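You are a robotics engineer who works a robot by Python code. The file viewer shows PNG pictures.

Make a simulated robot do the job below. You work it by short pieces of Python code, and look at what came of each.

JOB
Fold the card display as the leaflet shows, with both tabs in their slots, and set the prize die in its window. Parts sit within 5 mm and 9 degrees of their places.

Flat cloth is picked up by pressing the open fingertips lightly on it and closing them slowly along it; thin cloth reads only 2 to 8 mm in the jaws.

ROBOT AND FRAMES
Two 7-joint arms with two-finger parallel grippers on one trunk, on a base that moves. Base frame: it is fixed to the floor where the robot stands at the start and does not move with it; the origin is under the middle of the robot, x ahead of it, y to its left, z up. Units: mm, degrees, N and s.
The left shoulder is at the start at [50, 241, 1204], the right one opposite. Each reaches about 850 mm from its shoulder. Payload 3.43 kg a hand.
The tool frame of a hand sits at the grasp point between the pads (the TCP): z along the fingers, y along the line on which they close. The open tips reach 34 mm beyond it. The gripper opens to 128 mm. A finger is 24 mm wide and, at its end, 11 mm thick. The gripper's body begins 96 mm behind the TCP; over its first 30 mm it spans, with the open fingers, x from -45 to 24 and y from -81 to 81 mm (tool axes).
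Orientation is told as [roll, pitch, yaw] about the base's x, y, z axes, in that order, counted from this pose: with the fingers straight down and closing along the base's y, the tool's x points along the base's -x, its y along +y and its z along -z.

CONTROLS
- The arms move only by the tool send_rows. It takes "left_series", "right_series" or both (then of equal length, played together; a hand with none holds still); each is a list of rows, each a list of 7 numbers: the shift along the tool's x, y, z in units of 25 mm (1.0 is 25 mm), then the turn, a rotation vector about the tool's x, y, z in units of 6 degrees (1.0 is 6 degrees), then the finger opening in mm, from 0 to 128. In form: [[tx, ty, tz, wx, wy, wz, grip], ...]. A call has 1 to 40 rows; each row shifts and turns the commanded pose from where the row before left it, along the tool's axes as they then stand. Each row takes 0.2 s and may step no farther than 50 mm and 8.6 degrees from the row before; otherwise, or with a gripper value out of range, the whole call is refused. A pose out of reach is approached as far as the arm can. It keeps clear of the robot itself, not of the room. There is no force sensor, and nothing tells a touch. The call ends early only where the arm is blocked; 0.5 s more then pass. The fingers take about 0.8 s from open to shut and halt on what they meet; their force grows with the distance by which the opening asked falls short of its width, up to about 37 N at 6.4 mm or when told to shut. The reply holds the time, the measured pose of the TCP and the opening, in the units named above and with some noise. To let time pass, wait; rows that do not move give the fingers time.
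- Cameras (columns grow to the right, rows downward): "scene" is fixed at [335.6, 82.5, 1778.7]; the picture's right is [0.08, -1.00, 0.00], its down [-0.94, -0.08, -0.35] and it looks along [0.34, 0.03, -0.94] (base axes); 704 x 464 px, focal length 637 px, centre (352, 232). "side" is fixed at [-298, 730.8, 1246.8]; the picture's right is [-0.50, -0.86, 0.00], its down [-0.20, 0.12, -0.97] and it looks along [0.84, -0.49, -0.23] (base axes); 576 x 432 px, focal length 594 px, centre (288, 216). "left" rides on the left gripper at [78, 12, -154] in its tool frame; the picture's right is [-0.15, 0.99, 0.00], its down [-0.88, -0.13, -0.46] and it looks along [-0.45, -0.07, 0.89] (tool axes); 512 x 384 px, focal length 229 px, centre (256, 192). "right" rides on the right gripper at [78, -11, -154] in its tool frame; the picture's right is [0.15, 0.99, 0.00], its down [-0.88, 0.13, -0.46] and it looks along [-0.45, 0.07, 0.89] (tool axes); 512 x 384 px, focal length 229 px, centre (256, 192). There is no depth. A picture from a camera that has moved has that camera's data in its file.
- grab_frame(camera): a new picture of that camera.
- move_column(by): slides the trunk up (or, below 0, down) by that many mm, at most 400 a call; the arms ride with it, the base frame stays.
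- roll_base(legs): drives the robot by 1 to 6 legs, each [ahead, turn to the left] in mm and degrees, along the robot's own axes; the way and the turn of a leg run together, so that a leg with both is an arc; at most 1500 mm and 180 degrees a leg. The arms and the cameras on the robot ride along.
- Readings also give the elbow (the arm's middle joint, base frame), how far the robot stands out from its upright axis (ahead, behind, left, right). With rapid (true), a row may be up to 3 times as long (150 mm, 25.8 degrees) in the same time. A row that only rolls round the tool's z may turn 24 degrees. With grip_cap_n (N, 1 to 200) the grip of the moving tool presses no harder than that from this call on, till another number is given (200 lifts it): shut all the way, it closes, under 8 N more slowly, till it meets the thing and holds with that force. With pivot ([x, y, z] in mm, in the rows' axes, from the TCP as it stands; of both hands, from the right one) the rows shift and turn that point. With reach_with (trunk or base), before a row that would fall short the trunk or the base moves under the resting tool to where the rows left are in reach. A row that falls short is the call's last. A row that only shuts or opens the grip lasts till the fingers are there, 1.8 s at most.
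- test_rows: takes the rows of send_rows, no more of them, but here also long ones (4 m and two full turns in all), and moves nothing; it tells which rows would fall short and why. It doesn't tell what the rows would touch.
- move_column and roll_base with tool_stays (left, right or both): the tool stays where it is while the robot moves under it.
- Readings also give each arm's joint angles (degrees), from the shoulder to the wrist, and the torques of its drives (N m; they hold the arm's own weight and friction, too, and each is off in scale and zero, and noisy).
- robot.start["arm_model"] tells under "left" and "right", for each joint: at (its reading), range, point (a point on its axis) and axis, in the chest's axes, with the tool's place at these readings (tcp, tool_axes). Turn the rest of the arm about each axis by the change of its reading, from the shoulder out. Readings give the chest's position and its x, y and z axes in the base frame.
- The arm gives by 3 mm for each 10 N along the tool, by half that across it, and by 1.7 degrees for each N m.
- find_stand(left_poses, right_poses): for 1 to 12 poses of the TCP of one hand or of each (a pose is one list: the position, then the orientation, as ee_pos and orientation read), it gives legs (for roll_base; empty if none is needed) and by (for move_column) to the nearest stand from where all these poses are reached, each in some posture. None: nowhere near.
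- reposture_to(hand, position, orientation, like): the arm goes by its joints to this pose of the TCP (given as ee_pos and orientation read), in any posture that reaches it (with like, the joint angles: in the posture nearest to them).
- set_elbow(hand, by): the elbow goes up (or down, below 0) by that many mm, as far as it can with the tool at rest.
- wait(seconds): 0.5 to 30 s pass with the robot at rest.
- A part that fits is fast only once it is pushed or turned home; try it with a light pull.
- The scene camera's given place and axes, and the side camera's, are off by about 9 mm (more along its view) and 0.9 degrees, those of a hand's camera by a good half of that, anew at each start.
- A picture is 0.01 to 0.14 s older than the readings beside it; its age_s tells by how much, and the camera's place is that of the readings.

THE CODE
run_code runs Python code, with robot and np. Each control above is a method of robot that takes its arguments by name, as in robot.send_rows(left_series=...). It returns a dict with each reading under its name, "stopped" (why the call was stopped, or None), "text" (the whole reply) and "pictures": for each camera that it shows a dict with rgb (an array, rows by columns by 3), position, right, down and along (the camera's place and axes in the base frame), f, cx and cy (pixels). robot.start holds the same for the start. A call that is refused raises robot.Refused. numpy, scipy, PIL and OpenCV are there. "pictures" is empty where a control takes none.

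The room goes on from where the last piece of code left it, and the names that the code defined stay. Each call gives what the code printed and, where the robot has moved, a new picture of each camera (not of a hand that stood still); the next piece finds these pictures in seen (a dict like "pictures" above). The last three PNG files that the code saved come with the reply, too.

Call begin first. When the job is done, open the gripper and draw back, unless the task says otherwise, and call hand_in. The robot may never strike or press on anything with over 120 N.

Request:
begin()

```text
The code runs in /workdir/runs/start0.
clock: 0.0
left_ee_pos: [388.7, 307.4, 1170.3]
left_orientation: [0.1, 0.0, 0.2]
left_grip_width: 128.1
left_joint angles: [-21.0, 129.2, 39.1, 105.9, 128.1, -90.5, 36.6]
left_joint torques: [8.87, 6.04, 4.28, -4.37, -0.1, 0.19, 0.11]
left_elbow: [139.2, 470.9, 1391.6]
right_ee_pos: [371.3, -32.3, 1172.9]
right_orientation: [0.1, 0.0, 0.0]
right_grip_width: 127.7
right_joint angles: [104.6, 15.6, -68.5, 97.1, -71.6, 112.5, -92.0]
right_joint torques: [17.23, 1.38, 6.09, -1.84, 0.03, 0.01, -0.1]
right_elbow: [340.9, -306.6, 1286.6]
trunk travel left (down, up): [-375.0, 26.0]
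robot x, y, heading: [-0.9, 3.3, -0.3]
stands out: [436.0, 280.0, 548.0, 369.0]
chest position: [0.8, -0.3, 1203.0]
chest axes: [[1.0, 0.0, 0.0], [0.0, 1.0, 0.0], [0.0, 0.0, 1.0]]
at 0 s; pictures: scene, right, left, side
```

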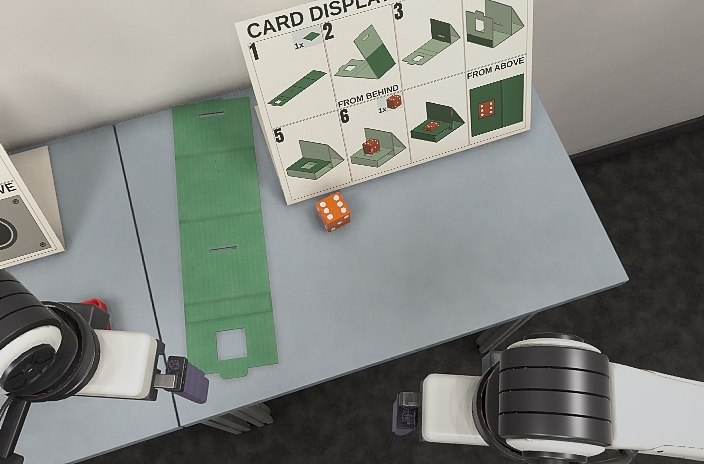

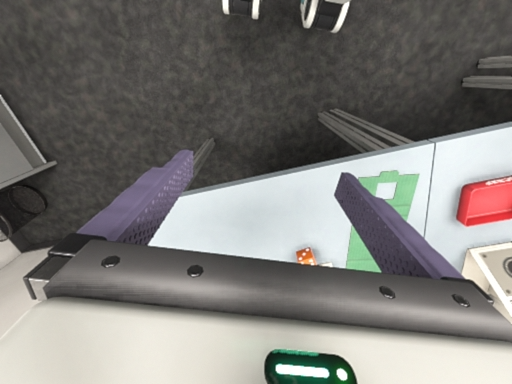

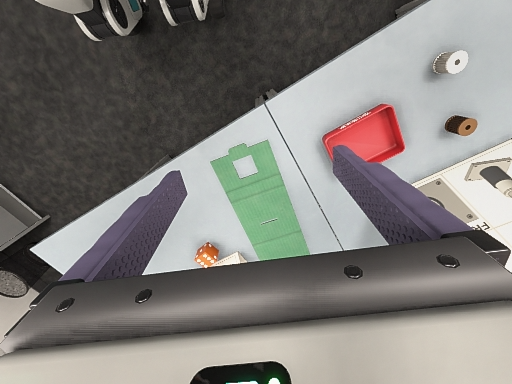

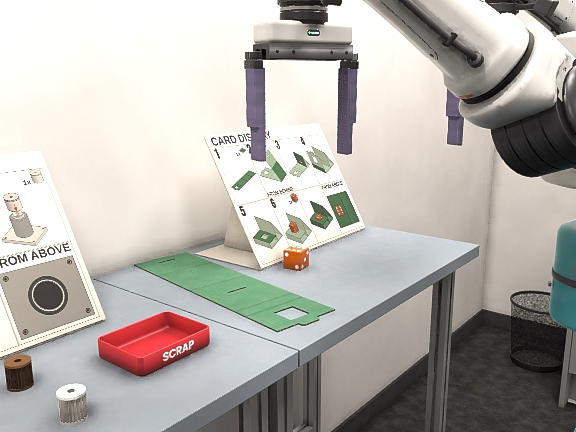

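```python
from PIL import Image
import cv2
P=robot.start["pictures"]
for k,v in P.items():
    print(k,{a:b for a,b in v.items() if a!='rgb'})
print(robot.start.keys())
print(robot.start["arm_model"])
def crop(rgb,box,s,name):
    im=Image.fromarray(rgb).crop(box)
    im=im.resize((int(im.width*s),int(im.height*s)),Image.LANCZOS)
    im.save(name)
crop(P['scene']['rgb'],(230,0,540,210),4,'a.png')
crop(P['scene']['rgb'],(140,80,370,400),3.5,'b.png')
crop(P['side']['rgb'],(120,110,380,340),4,'c.png')
```

```text
scene {'position': array([ 335.6,   82.5, 1778.7]), 'right': array([ 0.0813, -0.9967,  0.    ]), 'down': array([-0.9355, -0.0763, -0.3451]), 'along': array([ 0.3439,  0.0281, -0.9386]), 'f': 637.4, 'cx': 352.0, 'cy': 232.0, 'age_s': 0.082}
right {'position': array([ 294. ,  -44.7, 1327.2]), 'right': array([-0.1456,  0.9893,  0.0026]), 'down': array([0.88  , 0.1283, 0.4571]), 'along': array([ 0.4519,  0.0688, -0.8894]), 'f': 229.3, 'cx': 256.0, 'cy': 192.0, 'age_s': 0.047}
left {'position': array([ 310.6,  319.5, 1323.8]), 'right': array([1.466e-01, 9.892e-01, 4.000e-04]), 'down': array([ 0.8808, -0.1307,  0.4551]), 'along': array([ 0.4503, -0.0663, -0.8904]), 'f': 229.3, 'cx': 256.0, 'cy': 192.0, 'age_s': 0.027}
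side {'position': array([-298. ,  730.8, 1246.8]), 'right': array([-0.5043, -0.8635,  0.    ]), 'down': array([-0.2027,  0.1184, -0.9721]), 'along': array([ 0.8394, -0.4902, -0.2347]), 'f': 593.5, 'cx': 288.0, 'cy': 216.0, 'age_s': 0.106}
dict_keys(['stopped', 'text', 'clock', 'left_ee_pos', 'left_orientation', 'left_grip_width', 'left_joint angles', 'left_joint torques', 'left_elbow', 'right_ee_pos', 'right_orientation', 'right_grip_width', 'right_joint angles', 'right_joint torques', 'right_elbow', 'trunk travel left (down, up)', 'robot x, y, heading', 'stands out', 'chest position', 'chest axes', 'pictures', 'arm_model'])
{'left': {'at': [-20.98, 129.25, 39.08, 105.85, 128.07, -90.53, 36.59], 'range': [[-66.0, 170.0], [-23.0, 147.0], [-147.0, 147.0], [2.0, 144.0], [-164.0, 164.0], [-115.0, 115.0], [-172.0, 172.0]], 'point': [[50.0, 176.7, 0.0], [50.0, 241.1, 0.0], [71.1, 313.2, 54.9], [138.2, 473.2, 186.7], [224.6, 428.8, 200.0], [388.5, 307.4, 202.0], [388.6, 307.4, 147.0]], 'axis': [[0.0, -1.0, 0.0], [0.9337, 0.0, -0.358], [-0.2265, -0.7744, -0.5907], [0.3734, 0.4911, -0.787], [-0.8035, 0.5952, -0.0098], [-0.5952, -0.8036, -0.0003], [-0.0007, 0.0001, 1.0]], 'slides': [False, False, False, False, False, False, False], 'tcp': [388.7, 307.4, -34.0], 'tool_axes': [[-1.0, -0.0011, -0.0007], [-0.0011, 1.0, -0.0001], [0.0007, -0.0001, -1.0]]}, 'right': {'at': [104.55, 15.56, -68.48, 97.09, -71.61, 112.52, -92.03], 'range': [[-66.0, 170.0], [-23.0, 147.0], [-147.0, 147.0], [2.0, 144.0], [-164.0, 164.0], [-115.0, 115.0], [-172.0, 172.0]], 'point': [[50.0, -176.8, 0.0], [50.0, -241.2, 0.0], [136.7, -266.1, 22.5], [342.0, -306.4, 83.4], [364.1, -220.9, 126.2], [370.8, -32.7, 204.6], [370.9, -32.6, 149.6]], 'axis': [[0.0, -1.0, 0.0], [0.2513, 0.0, -0.9679], [0.9325, -0.2682, 0.242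], [-0.329, -0.3534, 0.8757], [0.0331, 0.9225, 0.3847], [-0.9993, 0.0361, -0.0005], [0.0006, 0.0018, -1.0]], 'slides': [False, False, False, False, False, False, False], 'tcp': [371.0, -32.3, -31.4], 'tool_axes': [[-1.0, 0.0007, -0.0006], [0.0007, 1.0, 0.0018], [0.0006, 0.0018, -1.0]]}}
at 0 s; pictures: a.png, b.png, c.png
```

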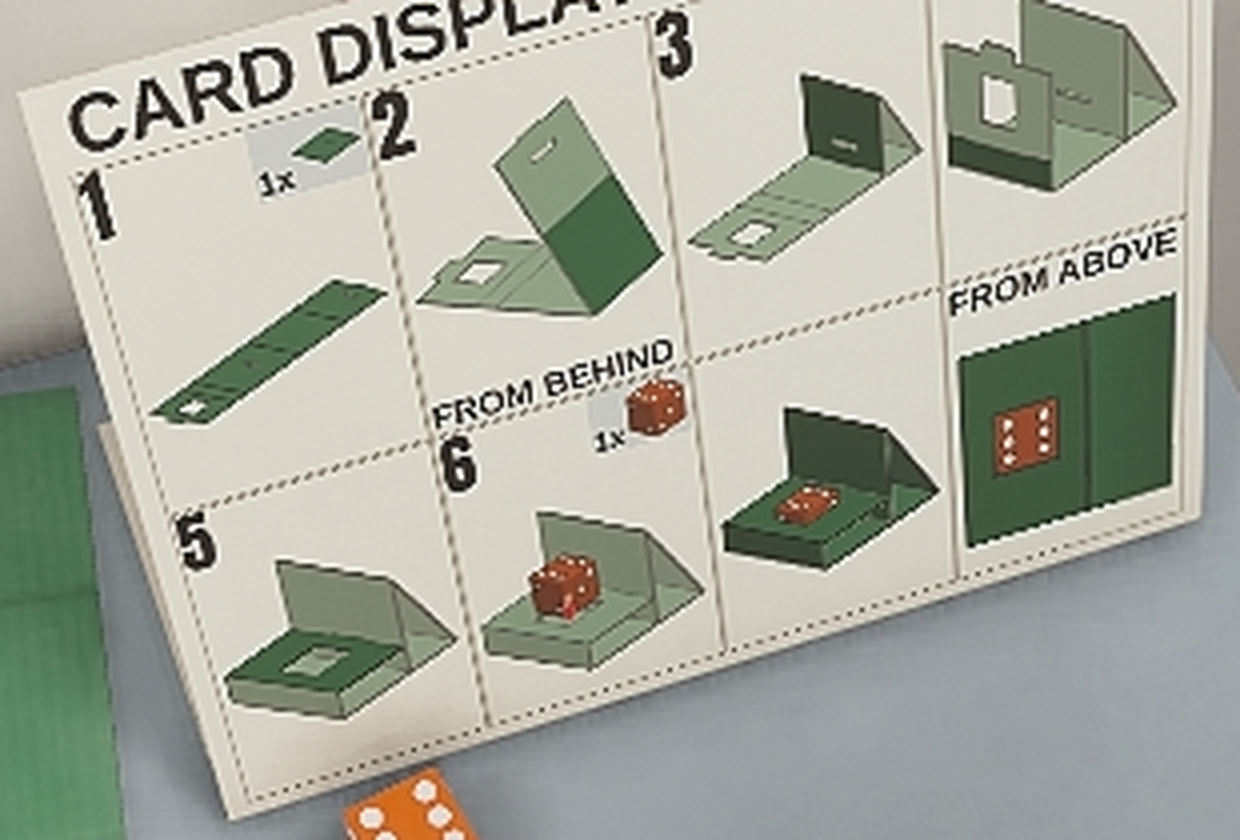

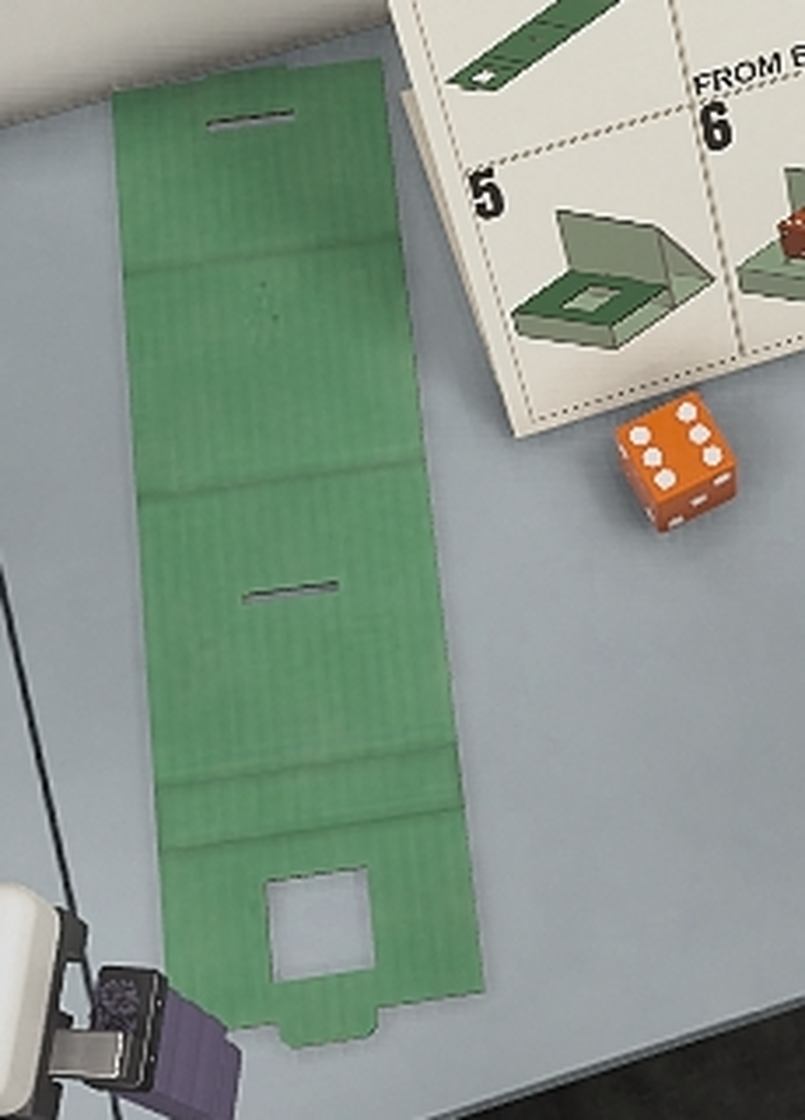

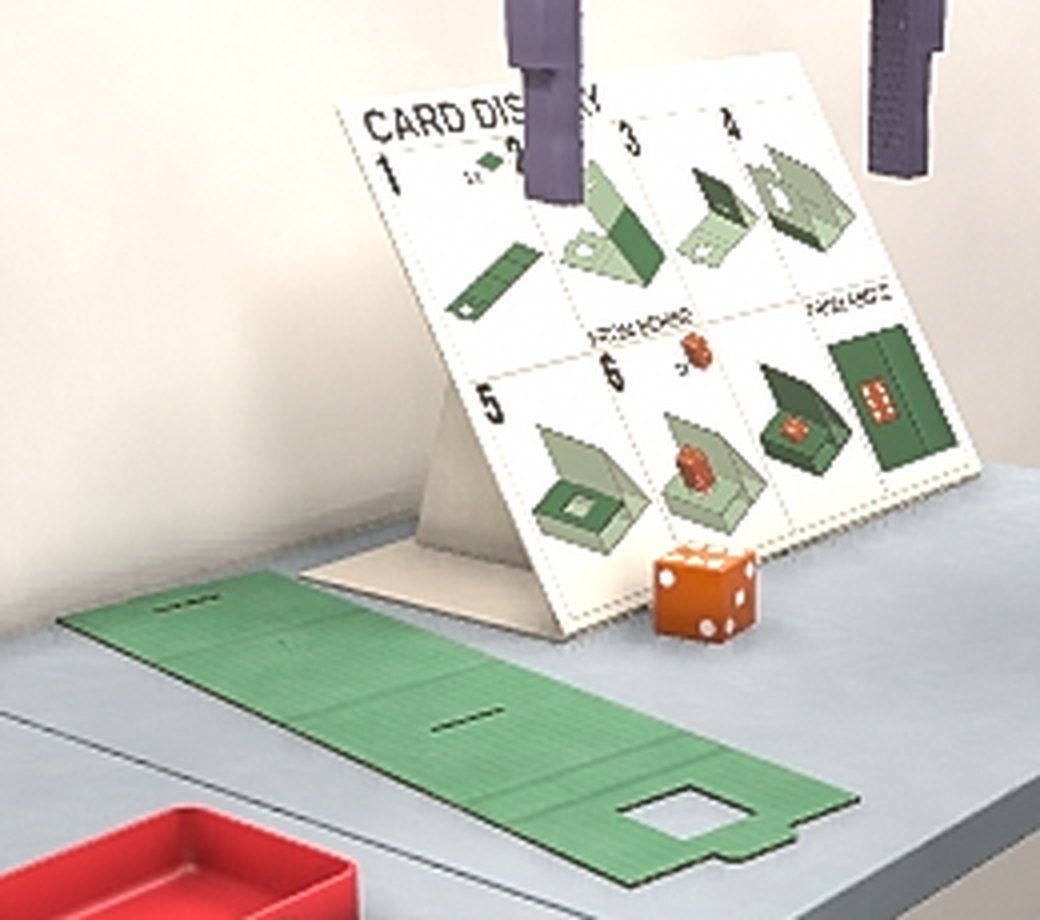

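```python
from scipy.spatial.transform import Rotation as Rot
np.set_printoptions(precision=1,suppress=True,linewidth=150)
def ray(c,u,v):
    d=np.array(c['along'])+np.array(c['right'])*(u-c['cx'])/c['f']+np.array(c['down'])*(v-c['cy'])/c['f']
    return np.array(c['position'],float),d/np.linalg.norm(d)
def onz(c,u,v,z):
    o,d=ray(c,u,v); return o+d*(z-o[2])/d[2]
def proj(c,p):
    q=np.array(p,float)-c['position']
    z=q@c['along']
    return np.stack([c['cx']+c['f']*(q@c['right'])/z, c['cy']+c['f']*(q@c['down'])/z],-1)
def tri(obs):
    A=np.zeros((3,3));b=np.zeros(3)
    for c,u,v in obs:
        o,d=ray(c,u,v);M=np.eye(3)-np.outer(d,d);A+=M;b+=M@o
    p=np.linalg.solve(A,b)
    return p,[float(np.round(np.linalg.norm(np.cross(p-ray(c,u,v)[0],ray(c,u,v)[1])),1)) for c,u,v in obs]
S=P['scene'];D=P['side'];L=P['left'];Rr=P['right']
def sb(x,y):return (S,140+x/3.5,80+y/3.5)
def sc(x,y):return (D,120+x/4,110+y/4)
print('near right corner',tri([sb(485,990),sc(860,797)]))
print('far left',tri([sb(112,92),sc(57,620)]))
print('far right',tri([sb(382,59),sc(268,571)]))
print('win',tri([sb(266,881),sc(617,810)]),tri([sb(367,867),sc(688,786)]),tri([sb(376,968),sc(755,813)]),tri([sb(274,984),sc(686,840)]))
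print('slot',tri([sb(243,598),sc(431,730)]),tri([sb(339,586),sc(503,709)]))
print('leaflet corner',tri([sb(516,436),sc(565,638)]))
crop(L['rgb'],(170,120,350,280),6,'a.png')
crop(Rr['rgb'],(280,140,460,290),6,'b.png')
```

```text
near right corner (array([463.8, 196.7, 863.1]), [1.5, 1.5])
far left (array([864.3, 420.4, 864.7]), [3.0, 3.0])
far right (array([892.1, 296.1, 864.3]), [3.5, 3.5])
win (array([500.7, 292.1, 864.1]), [1.5, 1.5]) (array([510.4, 252. , 862.8]), [1.0, 1.0]) (array([469.9, 243.1, 863.2]), [0.2, 0.2]) (array([459.6, 282.9, 864.1]), [0.8, 0.8])
slot (array([621.6, 320.6, 864.8]), [1.7, 1.7]) (array([630.6, 280.3, 864.3]), [1.7, 1.7])
leaflet corner (array([705. , 210.6, 865.4]), [3.3, 3.3])
at 0 s; pictures: a.png, b.png
```

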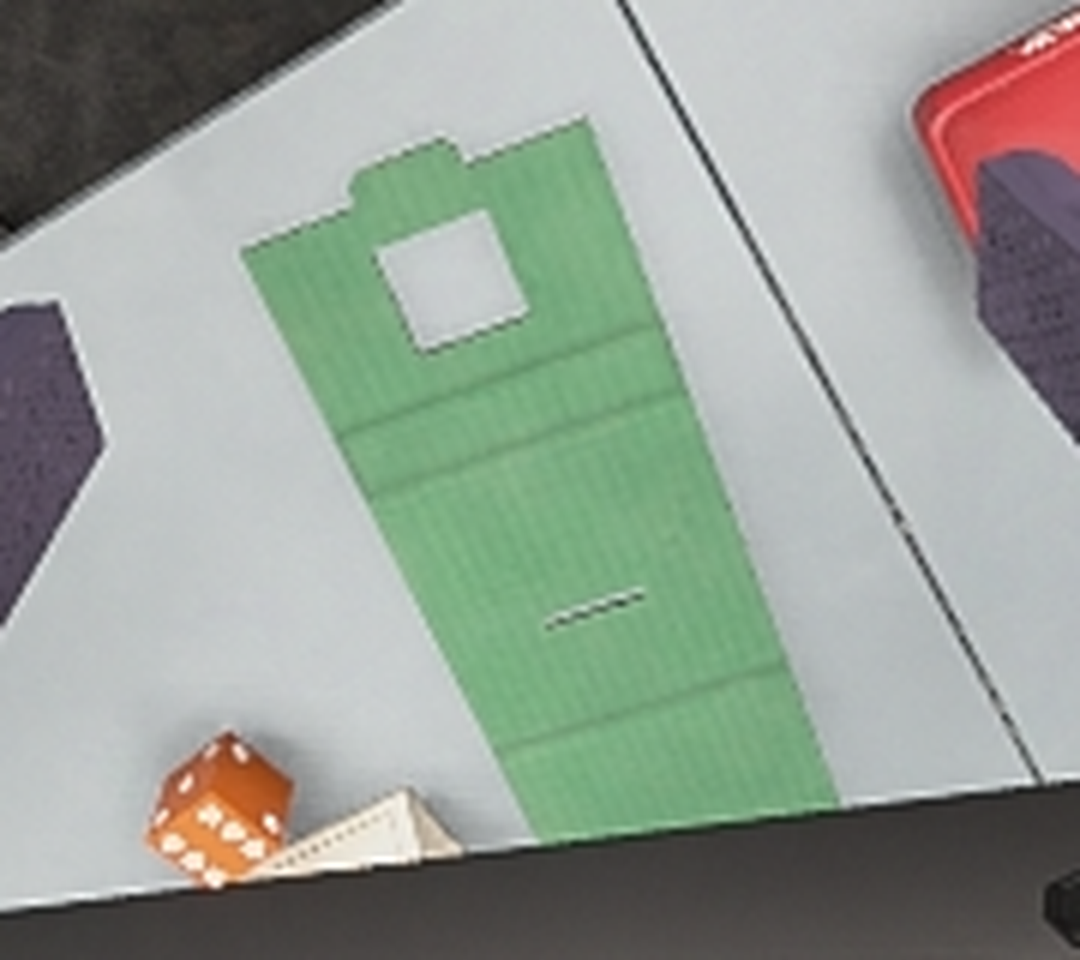

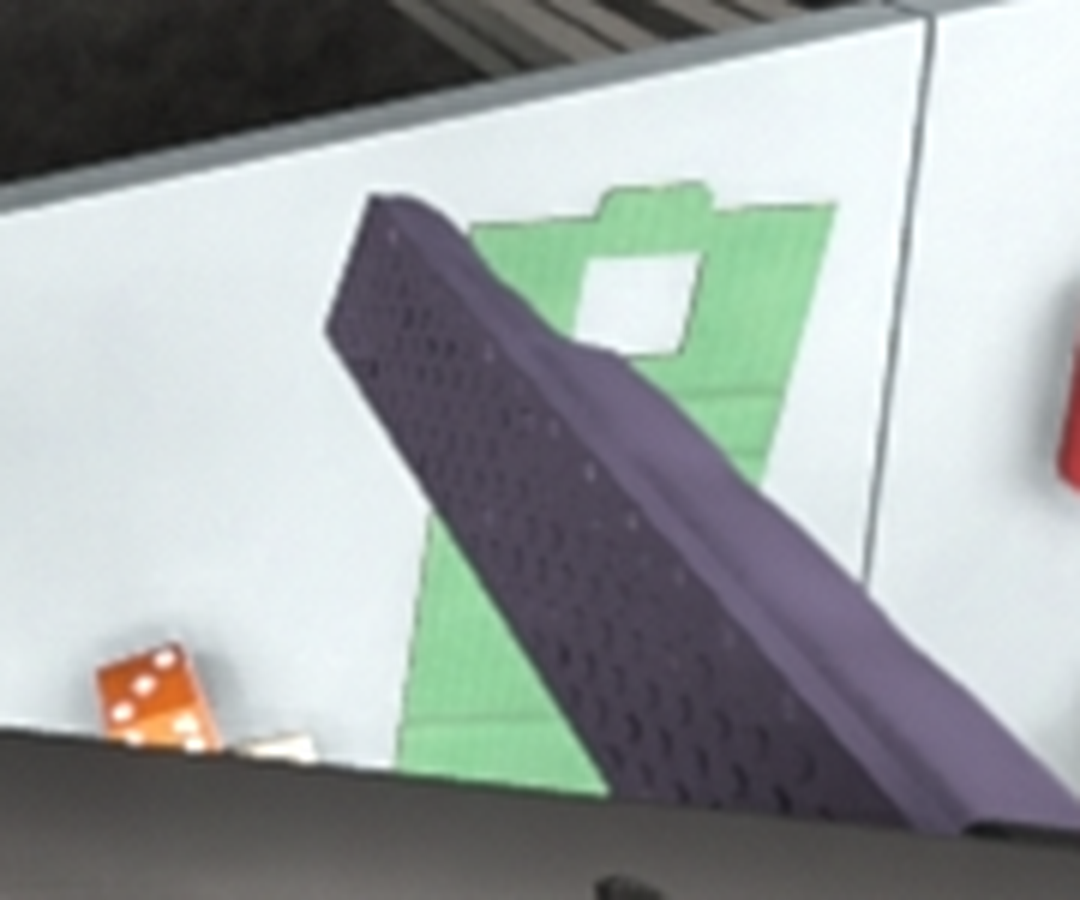

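```python
from PIL import ImageDraw
def rect(c,z,org,ang,ar,br,s=2,name=None,grid=50):
    # picture: up = a axis (ang from base x), left = b axis
    a=np.array([np.cos(np.radians(ang)),np.sin(np.radians(ang)),0]);b=np.array([-a[1],a[0],0])
    A=np.arange(ar[1],ar[0],-1/s);B=np.arange(br[1],br[0],-1/s)
    pts=np.array([org[0],org[1],z])+A[:,None,None]*a+B[None,:,None]*b
    uv=proj(c,pts).astype(np.float32)-0.5
    im=Image.fromarray(cv2.remap(c['rgb'],uv[...,0],uv[...,1],cv2.INTER_CUBIC))
    d=ImageDraw.Draw(im)
    if grid:
        for x in np.arange(np.ceil(ar[0]/grid)*grid,ar[1],grid):
            y=(ar[1]-x)*s; d.line([(0,y),(12,y)],fill=(255,0,0)); d.text((14,y-5),str(int(x)),fill=(255,0,0))
            for x2 in np.arange(np.ceil(br[0]/grid)*grid,br[1],grid):
                xx=(br[1]-x2)*s; d.line([(xx-3,y),(xx+3,y)],fill=(255,0,0)); d.line([(xx,y-3),(xx,y+3)],fill=(255,0,0))
        for x in np.arange(np.ceil(br[0]/grid)*grid,br[1],grid):
            y=(br[1]-x)*s; d.line([(y,0),(y,12)],fill=(255,0,0)); d.text((y-8,14),str(int(x)),fill=(255,0,0))
    if name: im.save(name)
    return im
rect(S,863,(0,0),0,(300,1000),(-400,600),1.3,'a.png')
pts={'nr':(485,990),'fl':(112,92),'fr':(382,59),'c1l':(124,275),'c1r':(402,240),'c2l':(138,498),'c2r':(424,462),'c3l':(155,786),'c3r':(456,743),'c4l':(160,850),'c4r':(464,806),'s1l':(207,126),'s1r':(294,115),'s2l':(243,598),'s2r':(339,586),'tabl':(290,1047),'tabr':(372,1035),'ftl':(205,76),'ftr':(286,66)}
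for k,v in pts.items():
    c,u,vv=sb(*v);print(k,onz(c,u,vv,864))
```

```text
nr [464.7 197.8 864. ]
fl [866.7 423.6 864. ]
fr [894.9 299.3 864. ]
c1l [772.3 401.  864. ]
c1r [800.4 277.  864. ]
c2l [665.  375.6 864. ]
c2r [692.2 252.6 864. ]
c3l [537.6 346.  864. ]
c3r [566.3 222.5 864. ]
c4l [510.9 339.2 864. ]
c4r [539.7 215.8 864. ]
s1l [852.2 376.  864. ]
s1r [861.4 336.3 864. ]
s2l [622.9 322.3 864. ]
s2r [631.7 281.8 864. ]
tabl [435.7 273.3 864. ]
tabr [443.1 241.1 864. ]
ftl [878.8 381.3 864. ]
ftr [887.4 344.  864. ]
at 0 s; pictures: a.png
```

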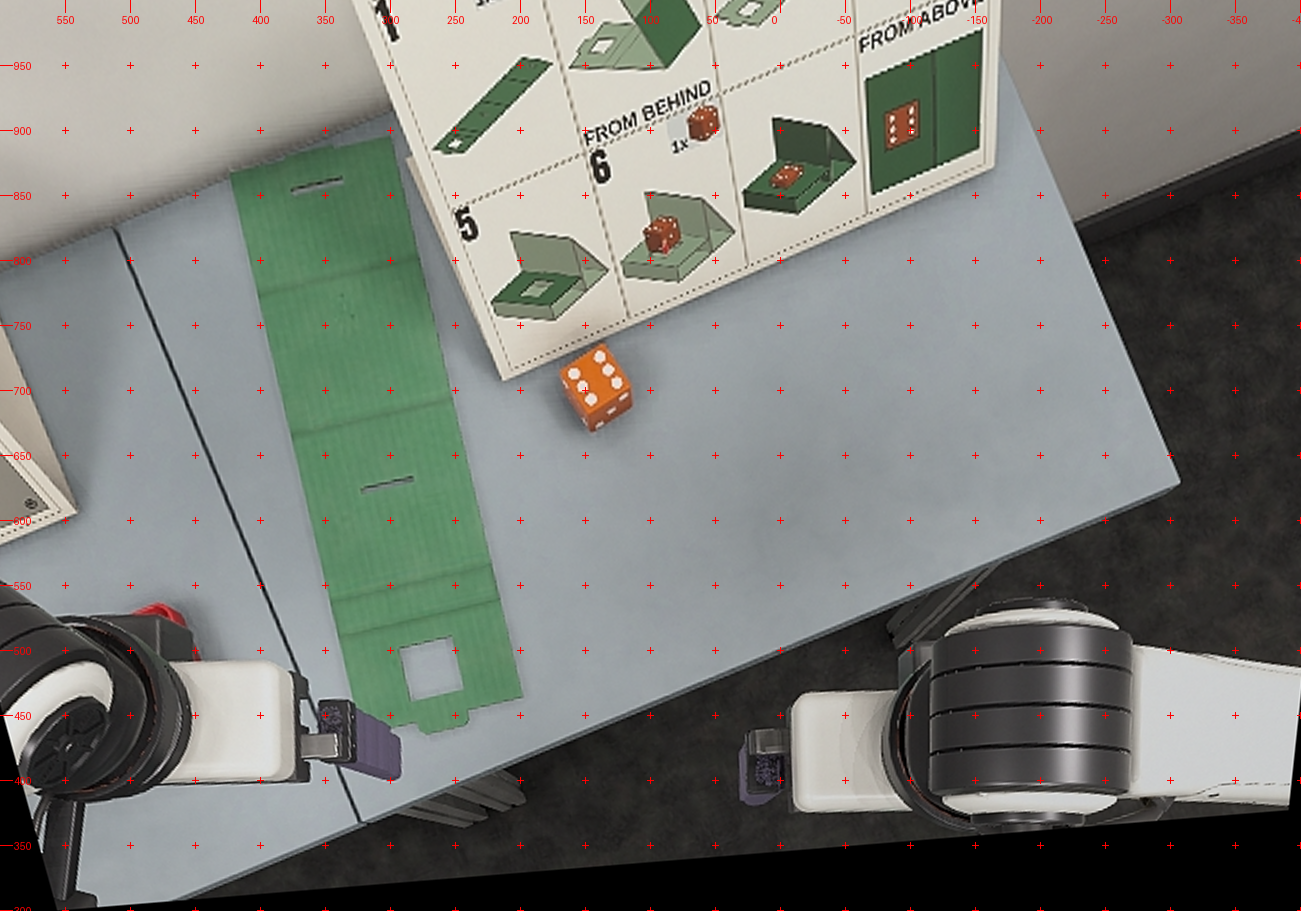

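```python
print('leaf TL',tri([(S,235,23),sc(337,102)]))
print('leaf BR',tri([(S,230+1200/4,518/4),sc(982,472)]))
print('die top corners',tri([sb(616,428),sc(655,560)]),tri([sb(654,503),sc(720,567)]),tri([sb(738,466),sc(757,552)]))
R0=np.diag([-1.,1,-1])
def Rrpy(o): return Rot.from_euler('xyz',o,degrees=True).as_matrix()@R0
def rpy(R): return Rot.from_matrix(R@R0.T).as_euler('xyz',degrees=True)
def Rax(ax,deg): return Rot.from_rotvec(np.array(ax,float)/np.linalg.norm(ax)*np.radians(deg)).as_matrix()
last=dict(robot.start)
cmd={}
def meas(h): return np.array(last[h+'_ee_pos'],float),Rrpy(last[h+'_orientation'])
def sync(h,g=None):
    p,R=meas(h); cmd[h]=[p,R,cmd[h][2] if (g is None) else g]
sync('left',128);sync('right',128)
def upd(r):
    for k,v in r.items():
        if k not in('pictures',): last[k]=v
    if r.get('stopped'): print('STOPPED:',r['stopped'])
    return r
def mkrows(start,wps,step=25,ang=5):
    p,R,g=start; rows=[]
    for w in wps:
        p2,R2,g2=w
        p2=np.array(p2,float)
        rv=Rot.from_matrix(R.T@R2).as_rotvec()
        n=int(max(1,np.ceil(np.linalg.norm(p2-p)/step-1e-6),np.ceil(np.degrees(np.linalg.norm(rv))/ang-1e-6)))
        pa,Ra,ga=p,R,g
        for i in range(1,n+1):
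            pn=pa+(p2-pa)*i/n; Rn=Ra@Rot.from_rotvec(rv*i/n).as_matrix()
            t=R.T@(pn-p)/25; wv=np.degrees(rv/n)/6
            rows.append([float(x) for x in t]+[float(x) for x in wv]+[float(ga+(g2-ga)*i/n)])
            p,R=pn,Rn
        g=g2
    return rows,[p,R,g]
def show(h):
    p,R=meas(h);pc,Rc,g=cmd[h]
    print(h,'pos',p,'rpy',np.array(last[h+'_orientation']),'err',p-pc,np.degrees(Rot.from_matrix(R@Rc.T).as_rotvec()),'grip',last[h+'_grip_width'],'q',np.array(last[h+'_joint angles']))
def move(h,wps,step=25,ang=5,quiet=False,**kw):
    rows,end=mkrows(cmd[h],wps,step,ang)
    for i in range(0,len(rows),40):
        r=upd(robot.send_rows(**{h+'_series':rows[i:i+40]},**kw))
        if r.get('stopped'):
            print(r['text']);sync(h,rows[min(i+39,len(rows)-1)][6]);show(h);return False
    cmd[h]=end
    if not quiet: show(h)
    return True
def go(h,p=None,R=None,g=None,**kw):
    c=cmd[h]
    return move(h,[(c[0] if p is None else p,c[1] if R is None else R,c[2] if g is None else g)],**kw)
def test(h,wps,step=50,ang=8):
    rows,end=mkrows(cmd[h],wps,step,ang)
    r=robot.test_rows(**{h+'_series':rows[:40]});print(len(rows),r['text'])
def grab(cam):
    r=robot.grab_frame(camera=cam);upd(r);return r['pictures'][cam]
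test('left',[([520,280,960],Rrpy([0,0,13]),128)])
```

```text
leaf TL (array([ 838.2,  267.5, 1123.6]), [2.5, 2.5])
leaf BR (array([ 865.5, -168.6,  864.9]), [7.0, 7.0])
die top corners (array([697.5, 163.3, 900.9]), [3.6, 3.6]) (array([664.6, 144.4, 902.7]), [2.9, 2.9]) (array([684.8, 110.3, 900.1]), [3.3, 3.3])
5 every row is in reach
at 0 s; pictures: scene, side
```

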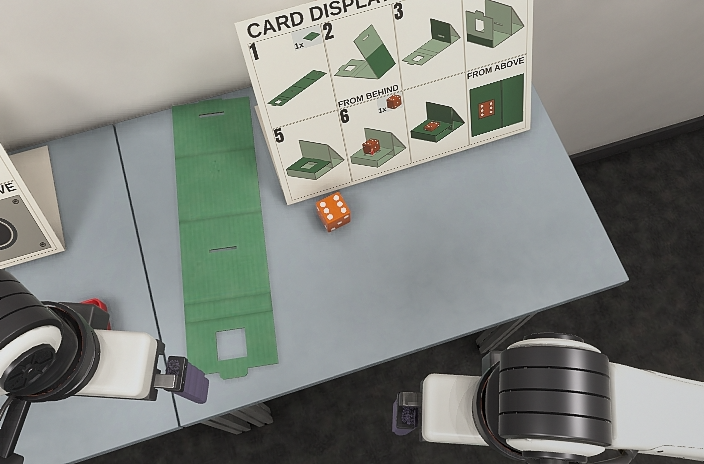

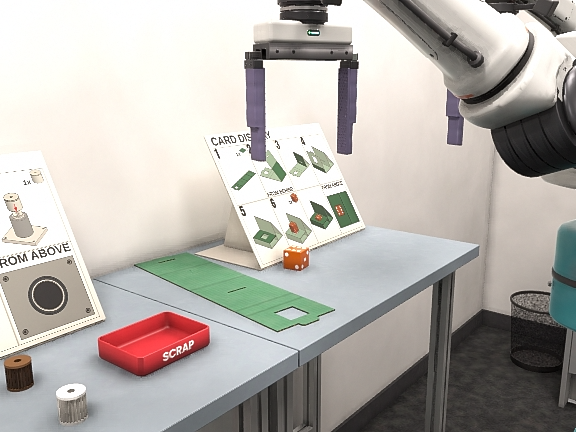

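```python
r=upd(robot.roll_base(legs=[[0,22.6]]));print(r['text'])
sync('left');sync('right')
TA=22.6
U=np.array([np.cos(np.radians(TA)),np.sin(np.radians(TA)),0]);V=np.array([-U[1],U[0],0]);Z=np.array([0,0,1.])
def T(u,v,z): return u*U+v*V+z*Z
def toT(p): p=np.array(p);return np.stack([p@U,p@V,p@Z],-1)
go('left',[500,275,1100],Rrpy([0,0,13]),step=35)
```

```text
clock: 1.9
left_ee_pos: [238.3, 433.8, 1169.5]
left_orientation: [0.0, 0.0, 22.8]
left_grip_width: 128.1
left_joint angles: [-20.9, 129.2, 39.1, 105.9, 128.1, -90.6, 36.6]
left_joint torques: [8.32, 6.52, 4.58, -4.64, -0.02, 0.23, 0.09]
left_elbow: [-56.6, 490.0, 1391.0]
right_ee_pos: [354.6, 114.3, 1171.8]
right_orientation: [0.1, 0.0, 22.6]
right_grip_width: 127.7
right_joint angles: [104.6, 15.5, -68.5, 97.1, -71.6, 112.5, -92.0]
right_joint torques: [16.93, 0.61, 5.97, -2.24, -0.04, 0.04, -0.12]
right_elbow: [435.4, -151.2, 1285.9]
trunk travel left (down, up): [-375.0, 26.0]
robot x, y, heading: [-2.2, 1.1, 22.9]
stands out: [436.0, 280.0, 548.0, 368.0]
chest position: [0.7, -0.1, 1203.0]
chest axes: [[0.9221, 0.3869, 0.0], [-0.3869, 0.9221, -0.0002], [-0.0001, 0.0002, 1.0]]
left pos [ 386.4  345.2 1129.3] rpy [ 0.  -0.2 17.3] err [-113.6   70.2   29.3] [ 0.1 -0.2  4.3] grip 128.1 q [-66.1 146.8  84.5  85.9 109.3 -98.9  47.8]
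at 4 s; pictures: scene, right, left, side
```

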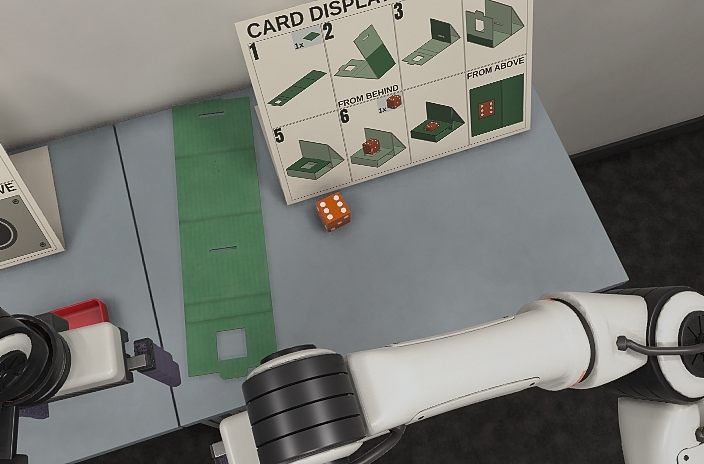

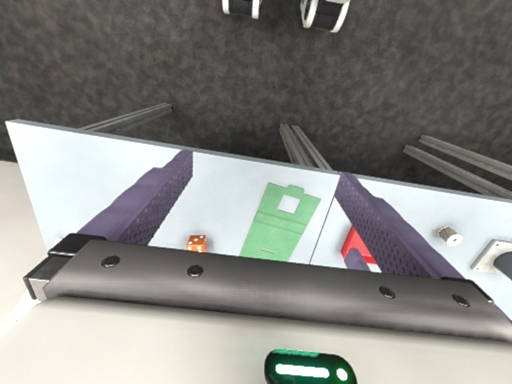

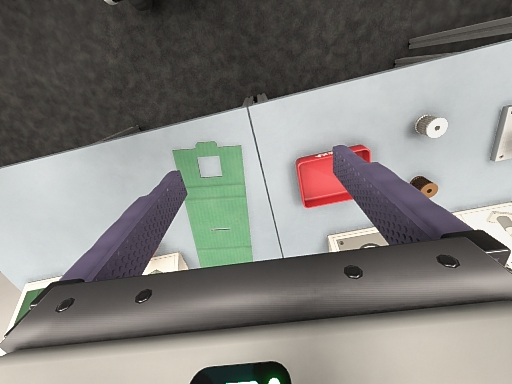

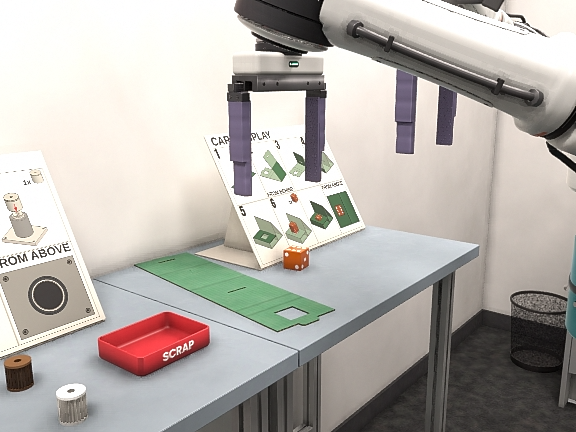

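```python
print(last['text'])
AM=robot.start['arm_model']
def chest():
    return np.array(last['chest position'],float),np.array(last['chest axes'],float).T
def fk(h,q,ch=None,allp=False):
    m=AM[h];Rm=np.eye(3);t=np.zeros(3);pts=[];axs=[]
    for i in range(7):
        a=np.array(m['axis'][i]);a=a/np.linalg.norm(a);p=np.array(m['point'][i])
        pts.append(Rm@p+t);axs.append(Rm@a)
        Ri=Rot.from_rotvec(a*np.radians(q[i]-m['at'][i])).as_matrix()
        t=t+Rm@(p-Ri@p);Rm=Rm@Ri
    cp,cR=chest() if ch is None else ch
    p=cp+cR@(Rm@np.array(m['tcp'])+t);R=cR@Rm@np.array(m['tool_axes']).T
    if allp: return p,R,np.array([cp+cR@x for x in pts]),np.array([cR@x for x in axs])
    return p,R
for h in('left','right'):
    p,R=fk(h,last[h+'_joint angles']);print(p,rpy(R),meas(h)[0])
def ik(h,p,R,q0,ch=None,it=60,center=0.0):
    rg=np.array(AM[h]['range']);q=np.array(q0,float);mid=rg.mean(1);half=(rg[:,1]-rg[:,0])/2
    for k in range(it):
        pp,RR,pts,axs=fk(h,q,ch,True)
        e=np.r_[(p-pp)/300,Rot.from_matrix(R@RR.T).as_rotvec()]
        J=np.vstack([np.cross(axs,pp-pts).T/300,axs.T])
        Jp=J.T@np.linalg.inv(J@J.T+1e-4*np.eye(6))
        dq=Jp@e
        if center and k<it-10:
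            x=(q-mid)/half
            dq+=(np.eye(7)-Jp@J)@(-center*x**5)
        n=np.abs(dq).max()
        if n>0.3:dq*=0.3/n
        q=np.clip(q+np.degrees(dq),rg[:,0],rg[:,1])
        if not center and np.linalg.norm(e)<1e-4:break
    pp,RR=fk(h,q,ch)
    err=np.linalg.norm(p-pp)+5*np.degrees(np.linalg.norm(Rot.from_matrix(R@RR.T).as_rotvec()))
    return q,err,float(np.min(np.minimum(q-rg[:,0],rg[:,1]-q)))
def iks(h,p,R,ch=None,n=24):
    rg=np.array(AM[h]['range']);rs=np.random.RandomState(0);out=[]
    for i in range(n):
        q,e,m=ik(h,np.array(p,float),R,rs.uniform(rg[:,0],rg[:,1])*0.7,ch,center=0.5)
        if e<2 and not any(np.abs(q-o[0]).max()<15 for o in out): out.append((q,m,fk(h,q,ch,True)[2][3]))
    return sorted(out,key=lambda o:-o[1])
for o in iks('left',[500,275,1050],Rrpy([0,0,13])):print(o)
for h in('left','right'):
    print(h,'zero',fk(h,np.zeros(7),(np.zeros(3),np.eye(3)),True))
```

```text
clock: 3.7
left_ee_pos: [386.4, 345.2, 1129.3]
left_orientation: [0.0, -0.2, 17.3]
left_grip_width: 128.1
left_joint angles: [-66.1, 146.8, 84.5, 85.9, 109.3, -98.9, 47.8]
left_joint torques: [15.15, 0.14, 5.06, -2.15, -0.03, 0.28, 0.05]
left_elbow: [125.4, 478.8, 1313.9]
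left hand out of reach, approached as far as the arm can: row 6 (row 6: joint 1, 2 at its end (1 is at the shoulder); short by 34.0 mm and 1.0 degrees)
right_ee_pos: [354.7, 114.2, 1171.6]
right_orientation: [0.1, 0.0, 22.6]
right_grip_width: 127.7
right_joint angles: [104.5, 15.5, -68.5, 97.2, -71.7, 112.5, -92.0]
right_joint torques: [17.05, 1.49, 6.29, -2.04, 0.05, -0.03, -0.06]
right_elbow: [433.4, -149.5, 1284.9]
left joints allow a turn about the tool's z of: [220.0, -120.0]
trunk travel left (down, up): [-375.0, 26.0]
robot x, y, heading: [-2.2, 1.0, 22.9]
stands out: [537.0, 280.0, 459.0, 368.0]
chest position: [-0.3, -0.1, 1203.8]
chest axes: [[0.922, 0.3872, 0.0], [-0.3872, 0.922, 0.0001], [0.0, -0.0001, 1.0]]
[ 386.4  345.4 1129.3] [-0.  -0.2 17.3] [ 386.4  345.2 1129.3]
[ 353.9  114.  1171.8] [ 0.1 -0.1 22.8] [ 354.7  114.2 1171.6]
(array([ 102.6,    8.8,  -97.3,   57.2,  -76.6,   92.3, -141.9]), 22.673173769158666, array([ 220.5,  384.3, 1269.2]))
(array([100.6,   9. , -93.2,  57.2,  99.7, -94.4,  38.5]), 20.63909370508867, array([ 221.8,  385.9, 1259.9]))
left zero (array([  50.1,  241.2, -846. ]), array([[-1., -0.,  0.],
       [-0.,  1.,  0.],
       [-0.,  0., -1.]]), array([[  50. ,  176.7,    0. ],
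       [  50. ,  241.1,    0. ],
       [  50.1,  241. ,  -93. ],
       [  70.1,  241.1, -310. ],
       [  50. ,  241.1, -406. ],
       [  50.1,  241.1, -610. ],
       [  50.1,  241.2, -665. ]]), array([[ 0., -1.,  0.],
       [ 1.,  0.,  0.],
       [-0.,  0.,  1.],
       [ 0., -1.,  0.],
       [-0.,  0.,  1.],
       [ 0., -1.,  0.],
       [-0., -0.,  1.]]))
right zero (array([  50. , -241.2, -846. ]), array([[-1.,  0., -0.],
       [ 0.,  1.,  0.],
       [ 0.,  0., -1.]]), array([[  50. , -176.8,    0. ],
       [  50. , -241.2,    0. ],
       [  50. , -241.2,  -93. ],
       [  70. , -241.2, -310. ],
       [  49.9, -241.2, -406. ],
       [  50. , -241.2, -610. ],
       [  50. , -241.2, -665. ]]), array([[ 0., -1.,  0.],
       [-1.,  0., -0.],
       [-0.,  0., -1.],
       [-0., -1.,  0.],
       [-0., -0., -1.],
       [-0., -1., -0.],
       [-0.,  0., -1.]]))
at 4 s; pictures: none, as the robot has not moved
```

```python
def move(h,wps,step=25,ang=5,quiet=False,**kw):
    rows,end=mkrows(cmd[h],wps,step,ang)
    for i in range(0,len(rows),40):
        r=upd(robot.send_rows(**{h+'_series':rows[i:i+40]},**kw))
        if r.get('stopped') or 'short by' in r['text'] or 'out of reach' in r['text']:
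            print([l for l in r['text'].split('\n') if 'short' in l or 'reach' in l or 'block' in l]);sync(h,rows[min(i+39,len(rows)-1)][6]);show(h);return False
    cmd[h]=end
    if not quiet: show(h)
    return True
sync('left')
RT=Rax(Z,TA)
def RTrpy(o): return RT@Rrpy(o)
ok=go('right',T(450,-200,1170),RTrpy([0,-20,0]),step=35)
pics=[]
if ok: ok=go('right',T(720,-180,1085),RTrpy([0,-47,0]),step=35)
if ok:
    pics.append(grab('right'))
    ok=go('right',T(720,-370,1085),step=35)
    pics.append(grab('right'))
for i,c in enumerate(pics):
    Image.fromarray(c['rgb'][::-1,::-1]).resize((1280,960),Image.LANCZOS).save('ab'[i]+'.png')
```

```text
right pos [ 491.6  -12.7 1170.9] rpy [  0.1 -19.9  22.7] err [-0.7 -1.   0.9] [0.  0.1 0.1] grip 127.7 q [ 114.5   48.5  -82.4  112.4  -82.9   98.9 -115.2]
right pos [ 734.4  111.7 1088.1] rpy [  0.  -47.1  22.6] err [0.5 1.2 3.1] [ 0.  -0.1 -0. ] grip 127.7 q [  96.7   30.8  -92.3   76.6 -121.5   61.4 -125. ]
right pos [ 806.7  -63.9 1084.5] rpy [ -0.1 -47.1  22.6] err [-0.2  1.  -0.5] [-0.  -0.1 -0.1] grip 127.7 q [  95.5   50.4  -91.    72.7 -108.7   51.3 -150.6]
at 11 s; pictures: scene, right, side, a.png, b.png
```

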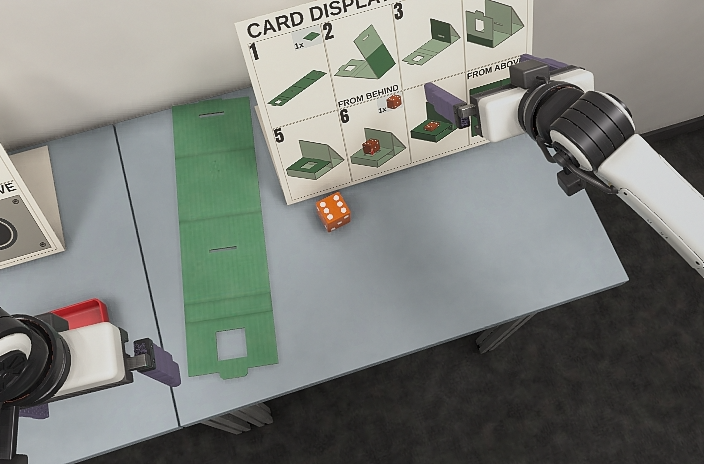

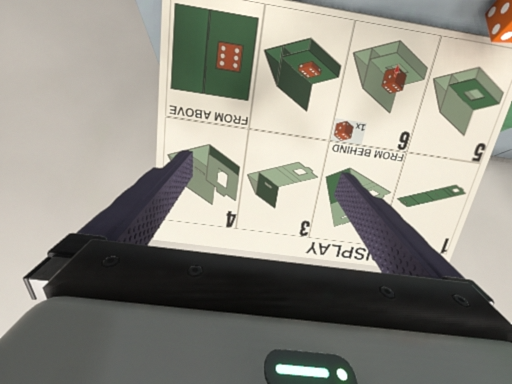

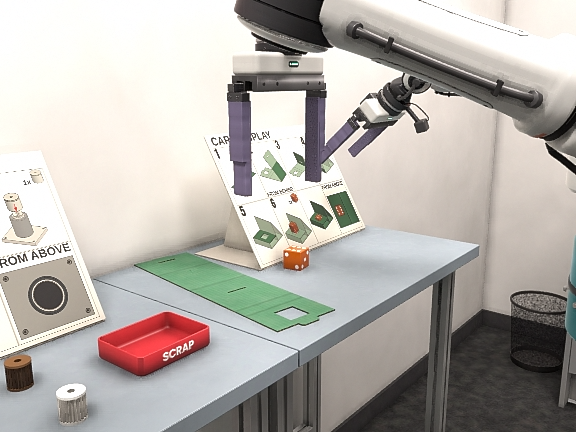

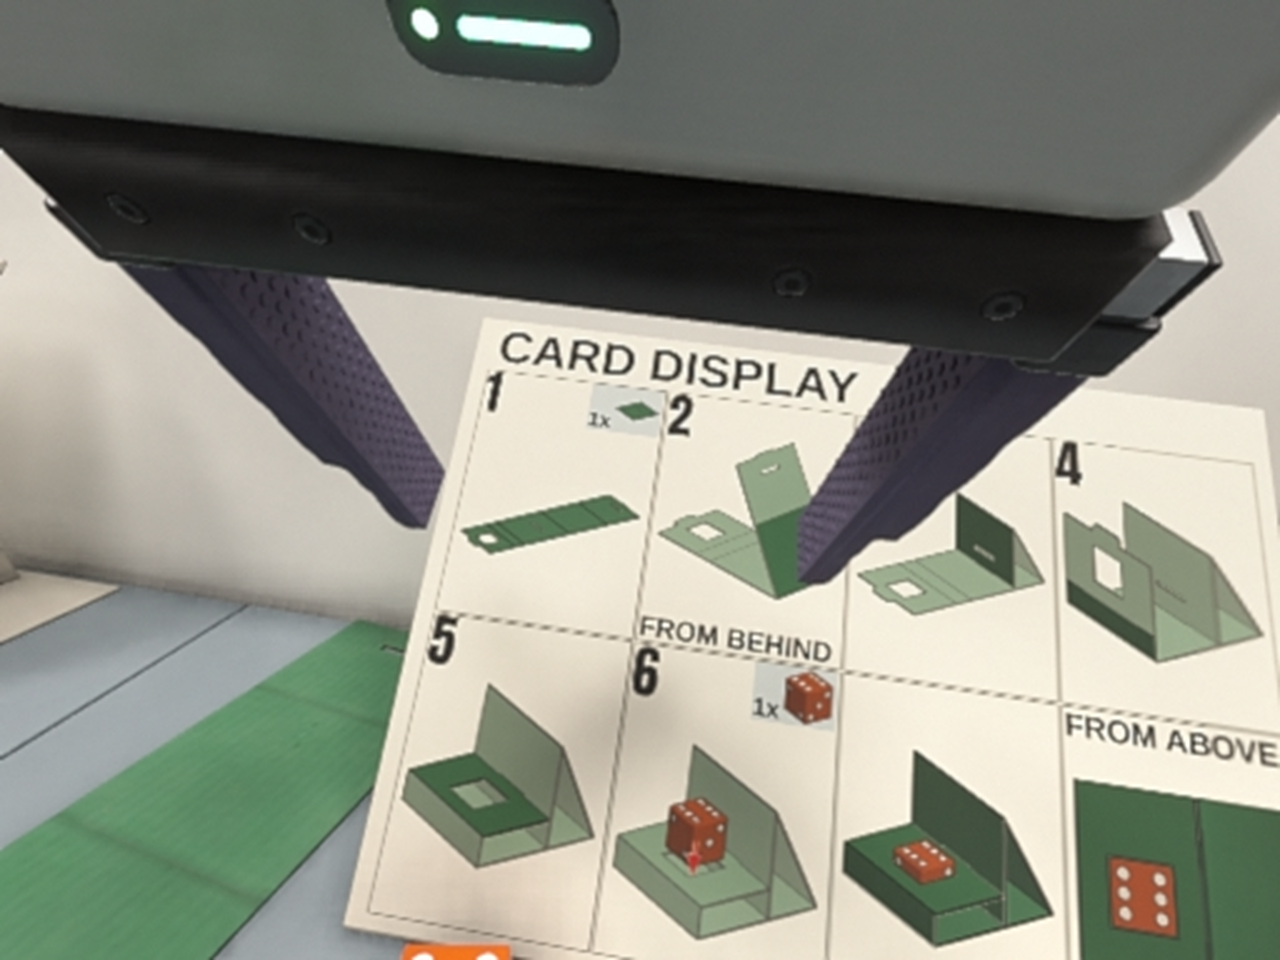

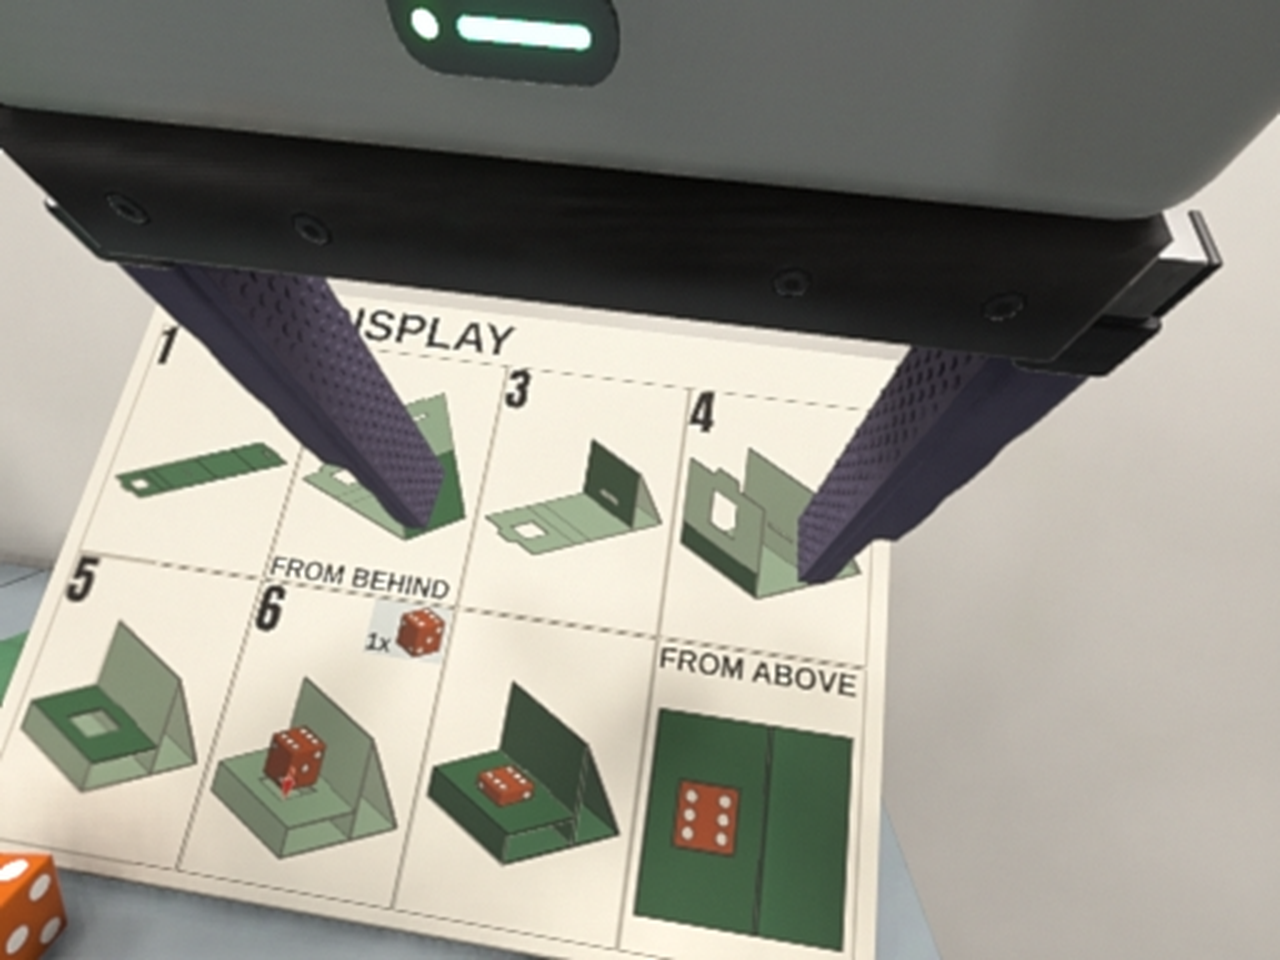

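```python
def rectp(c,o,ex,ey,w,hh,s):
    X=np.arange(0,w,1/s);Y=np.arange(hh,0,-1/s)
    pts=o+X[None,:,None]*ex+Y[:,None,None]*ey
    uv=proj(c,pts).astype(np.float32)-0.5
    return Image.fromarray(cv2.remap(c['rgb'],uv[...,0],uv[...,1],cv2.INTER_LANCZOS4))
o=np.array([705,210.6,865.]);ey=np.array([133,57,259.]);ey/=np.linalg.norm(ey)
rectp(pics[0],o+V*10-ey*10,-V,ey,430,310,3).save('a.png')
rectp(pics[1],o-V*95-ey*10,-V,ey,330,160,4.5).save('b.png')
go('right',T(450,-330,1150),RTrpy([0,-20,0]),step=35)
```

```text
right pos [ 542.1 -132.5 1151.6] rpy [  0.  -20.5  22.6] err [-0.2 -0.8  1.6] [ 0.2 -0.5 -0. ] grip 127.7 q [ 113.8   69.3  -84.7  112.9  -85.7   97.3 -135.9]
at 13 s; pictures: scene, right, side, a.png, b.png
```

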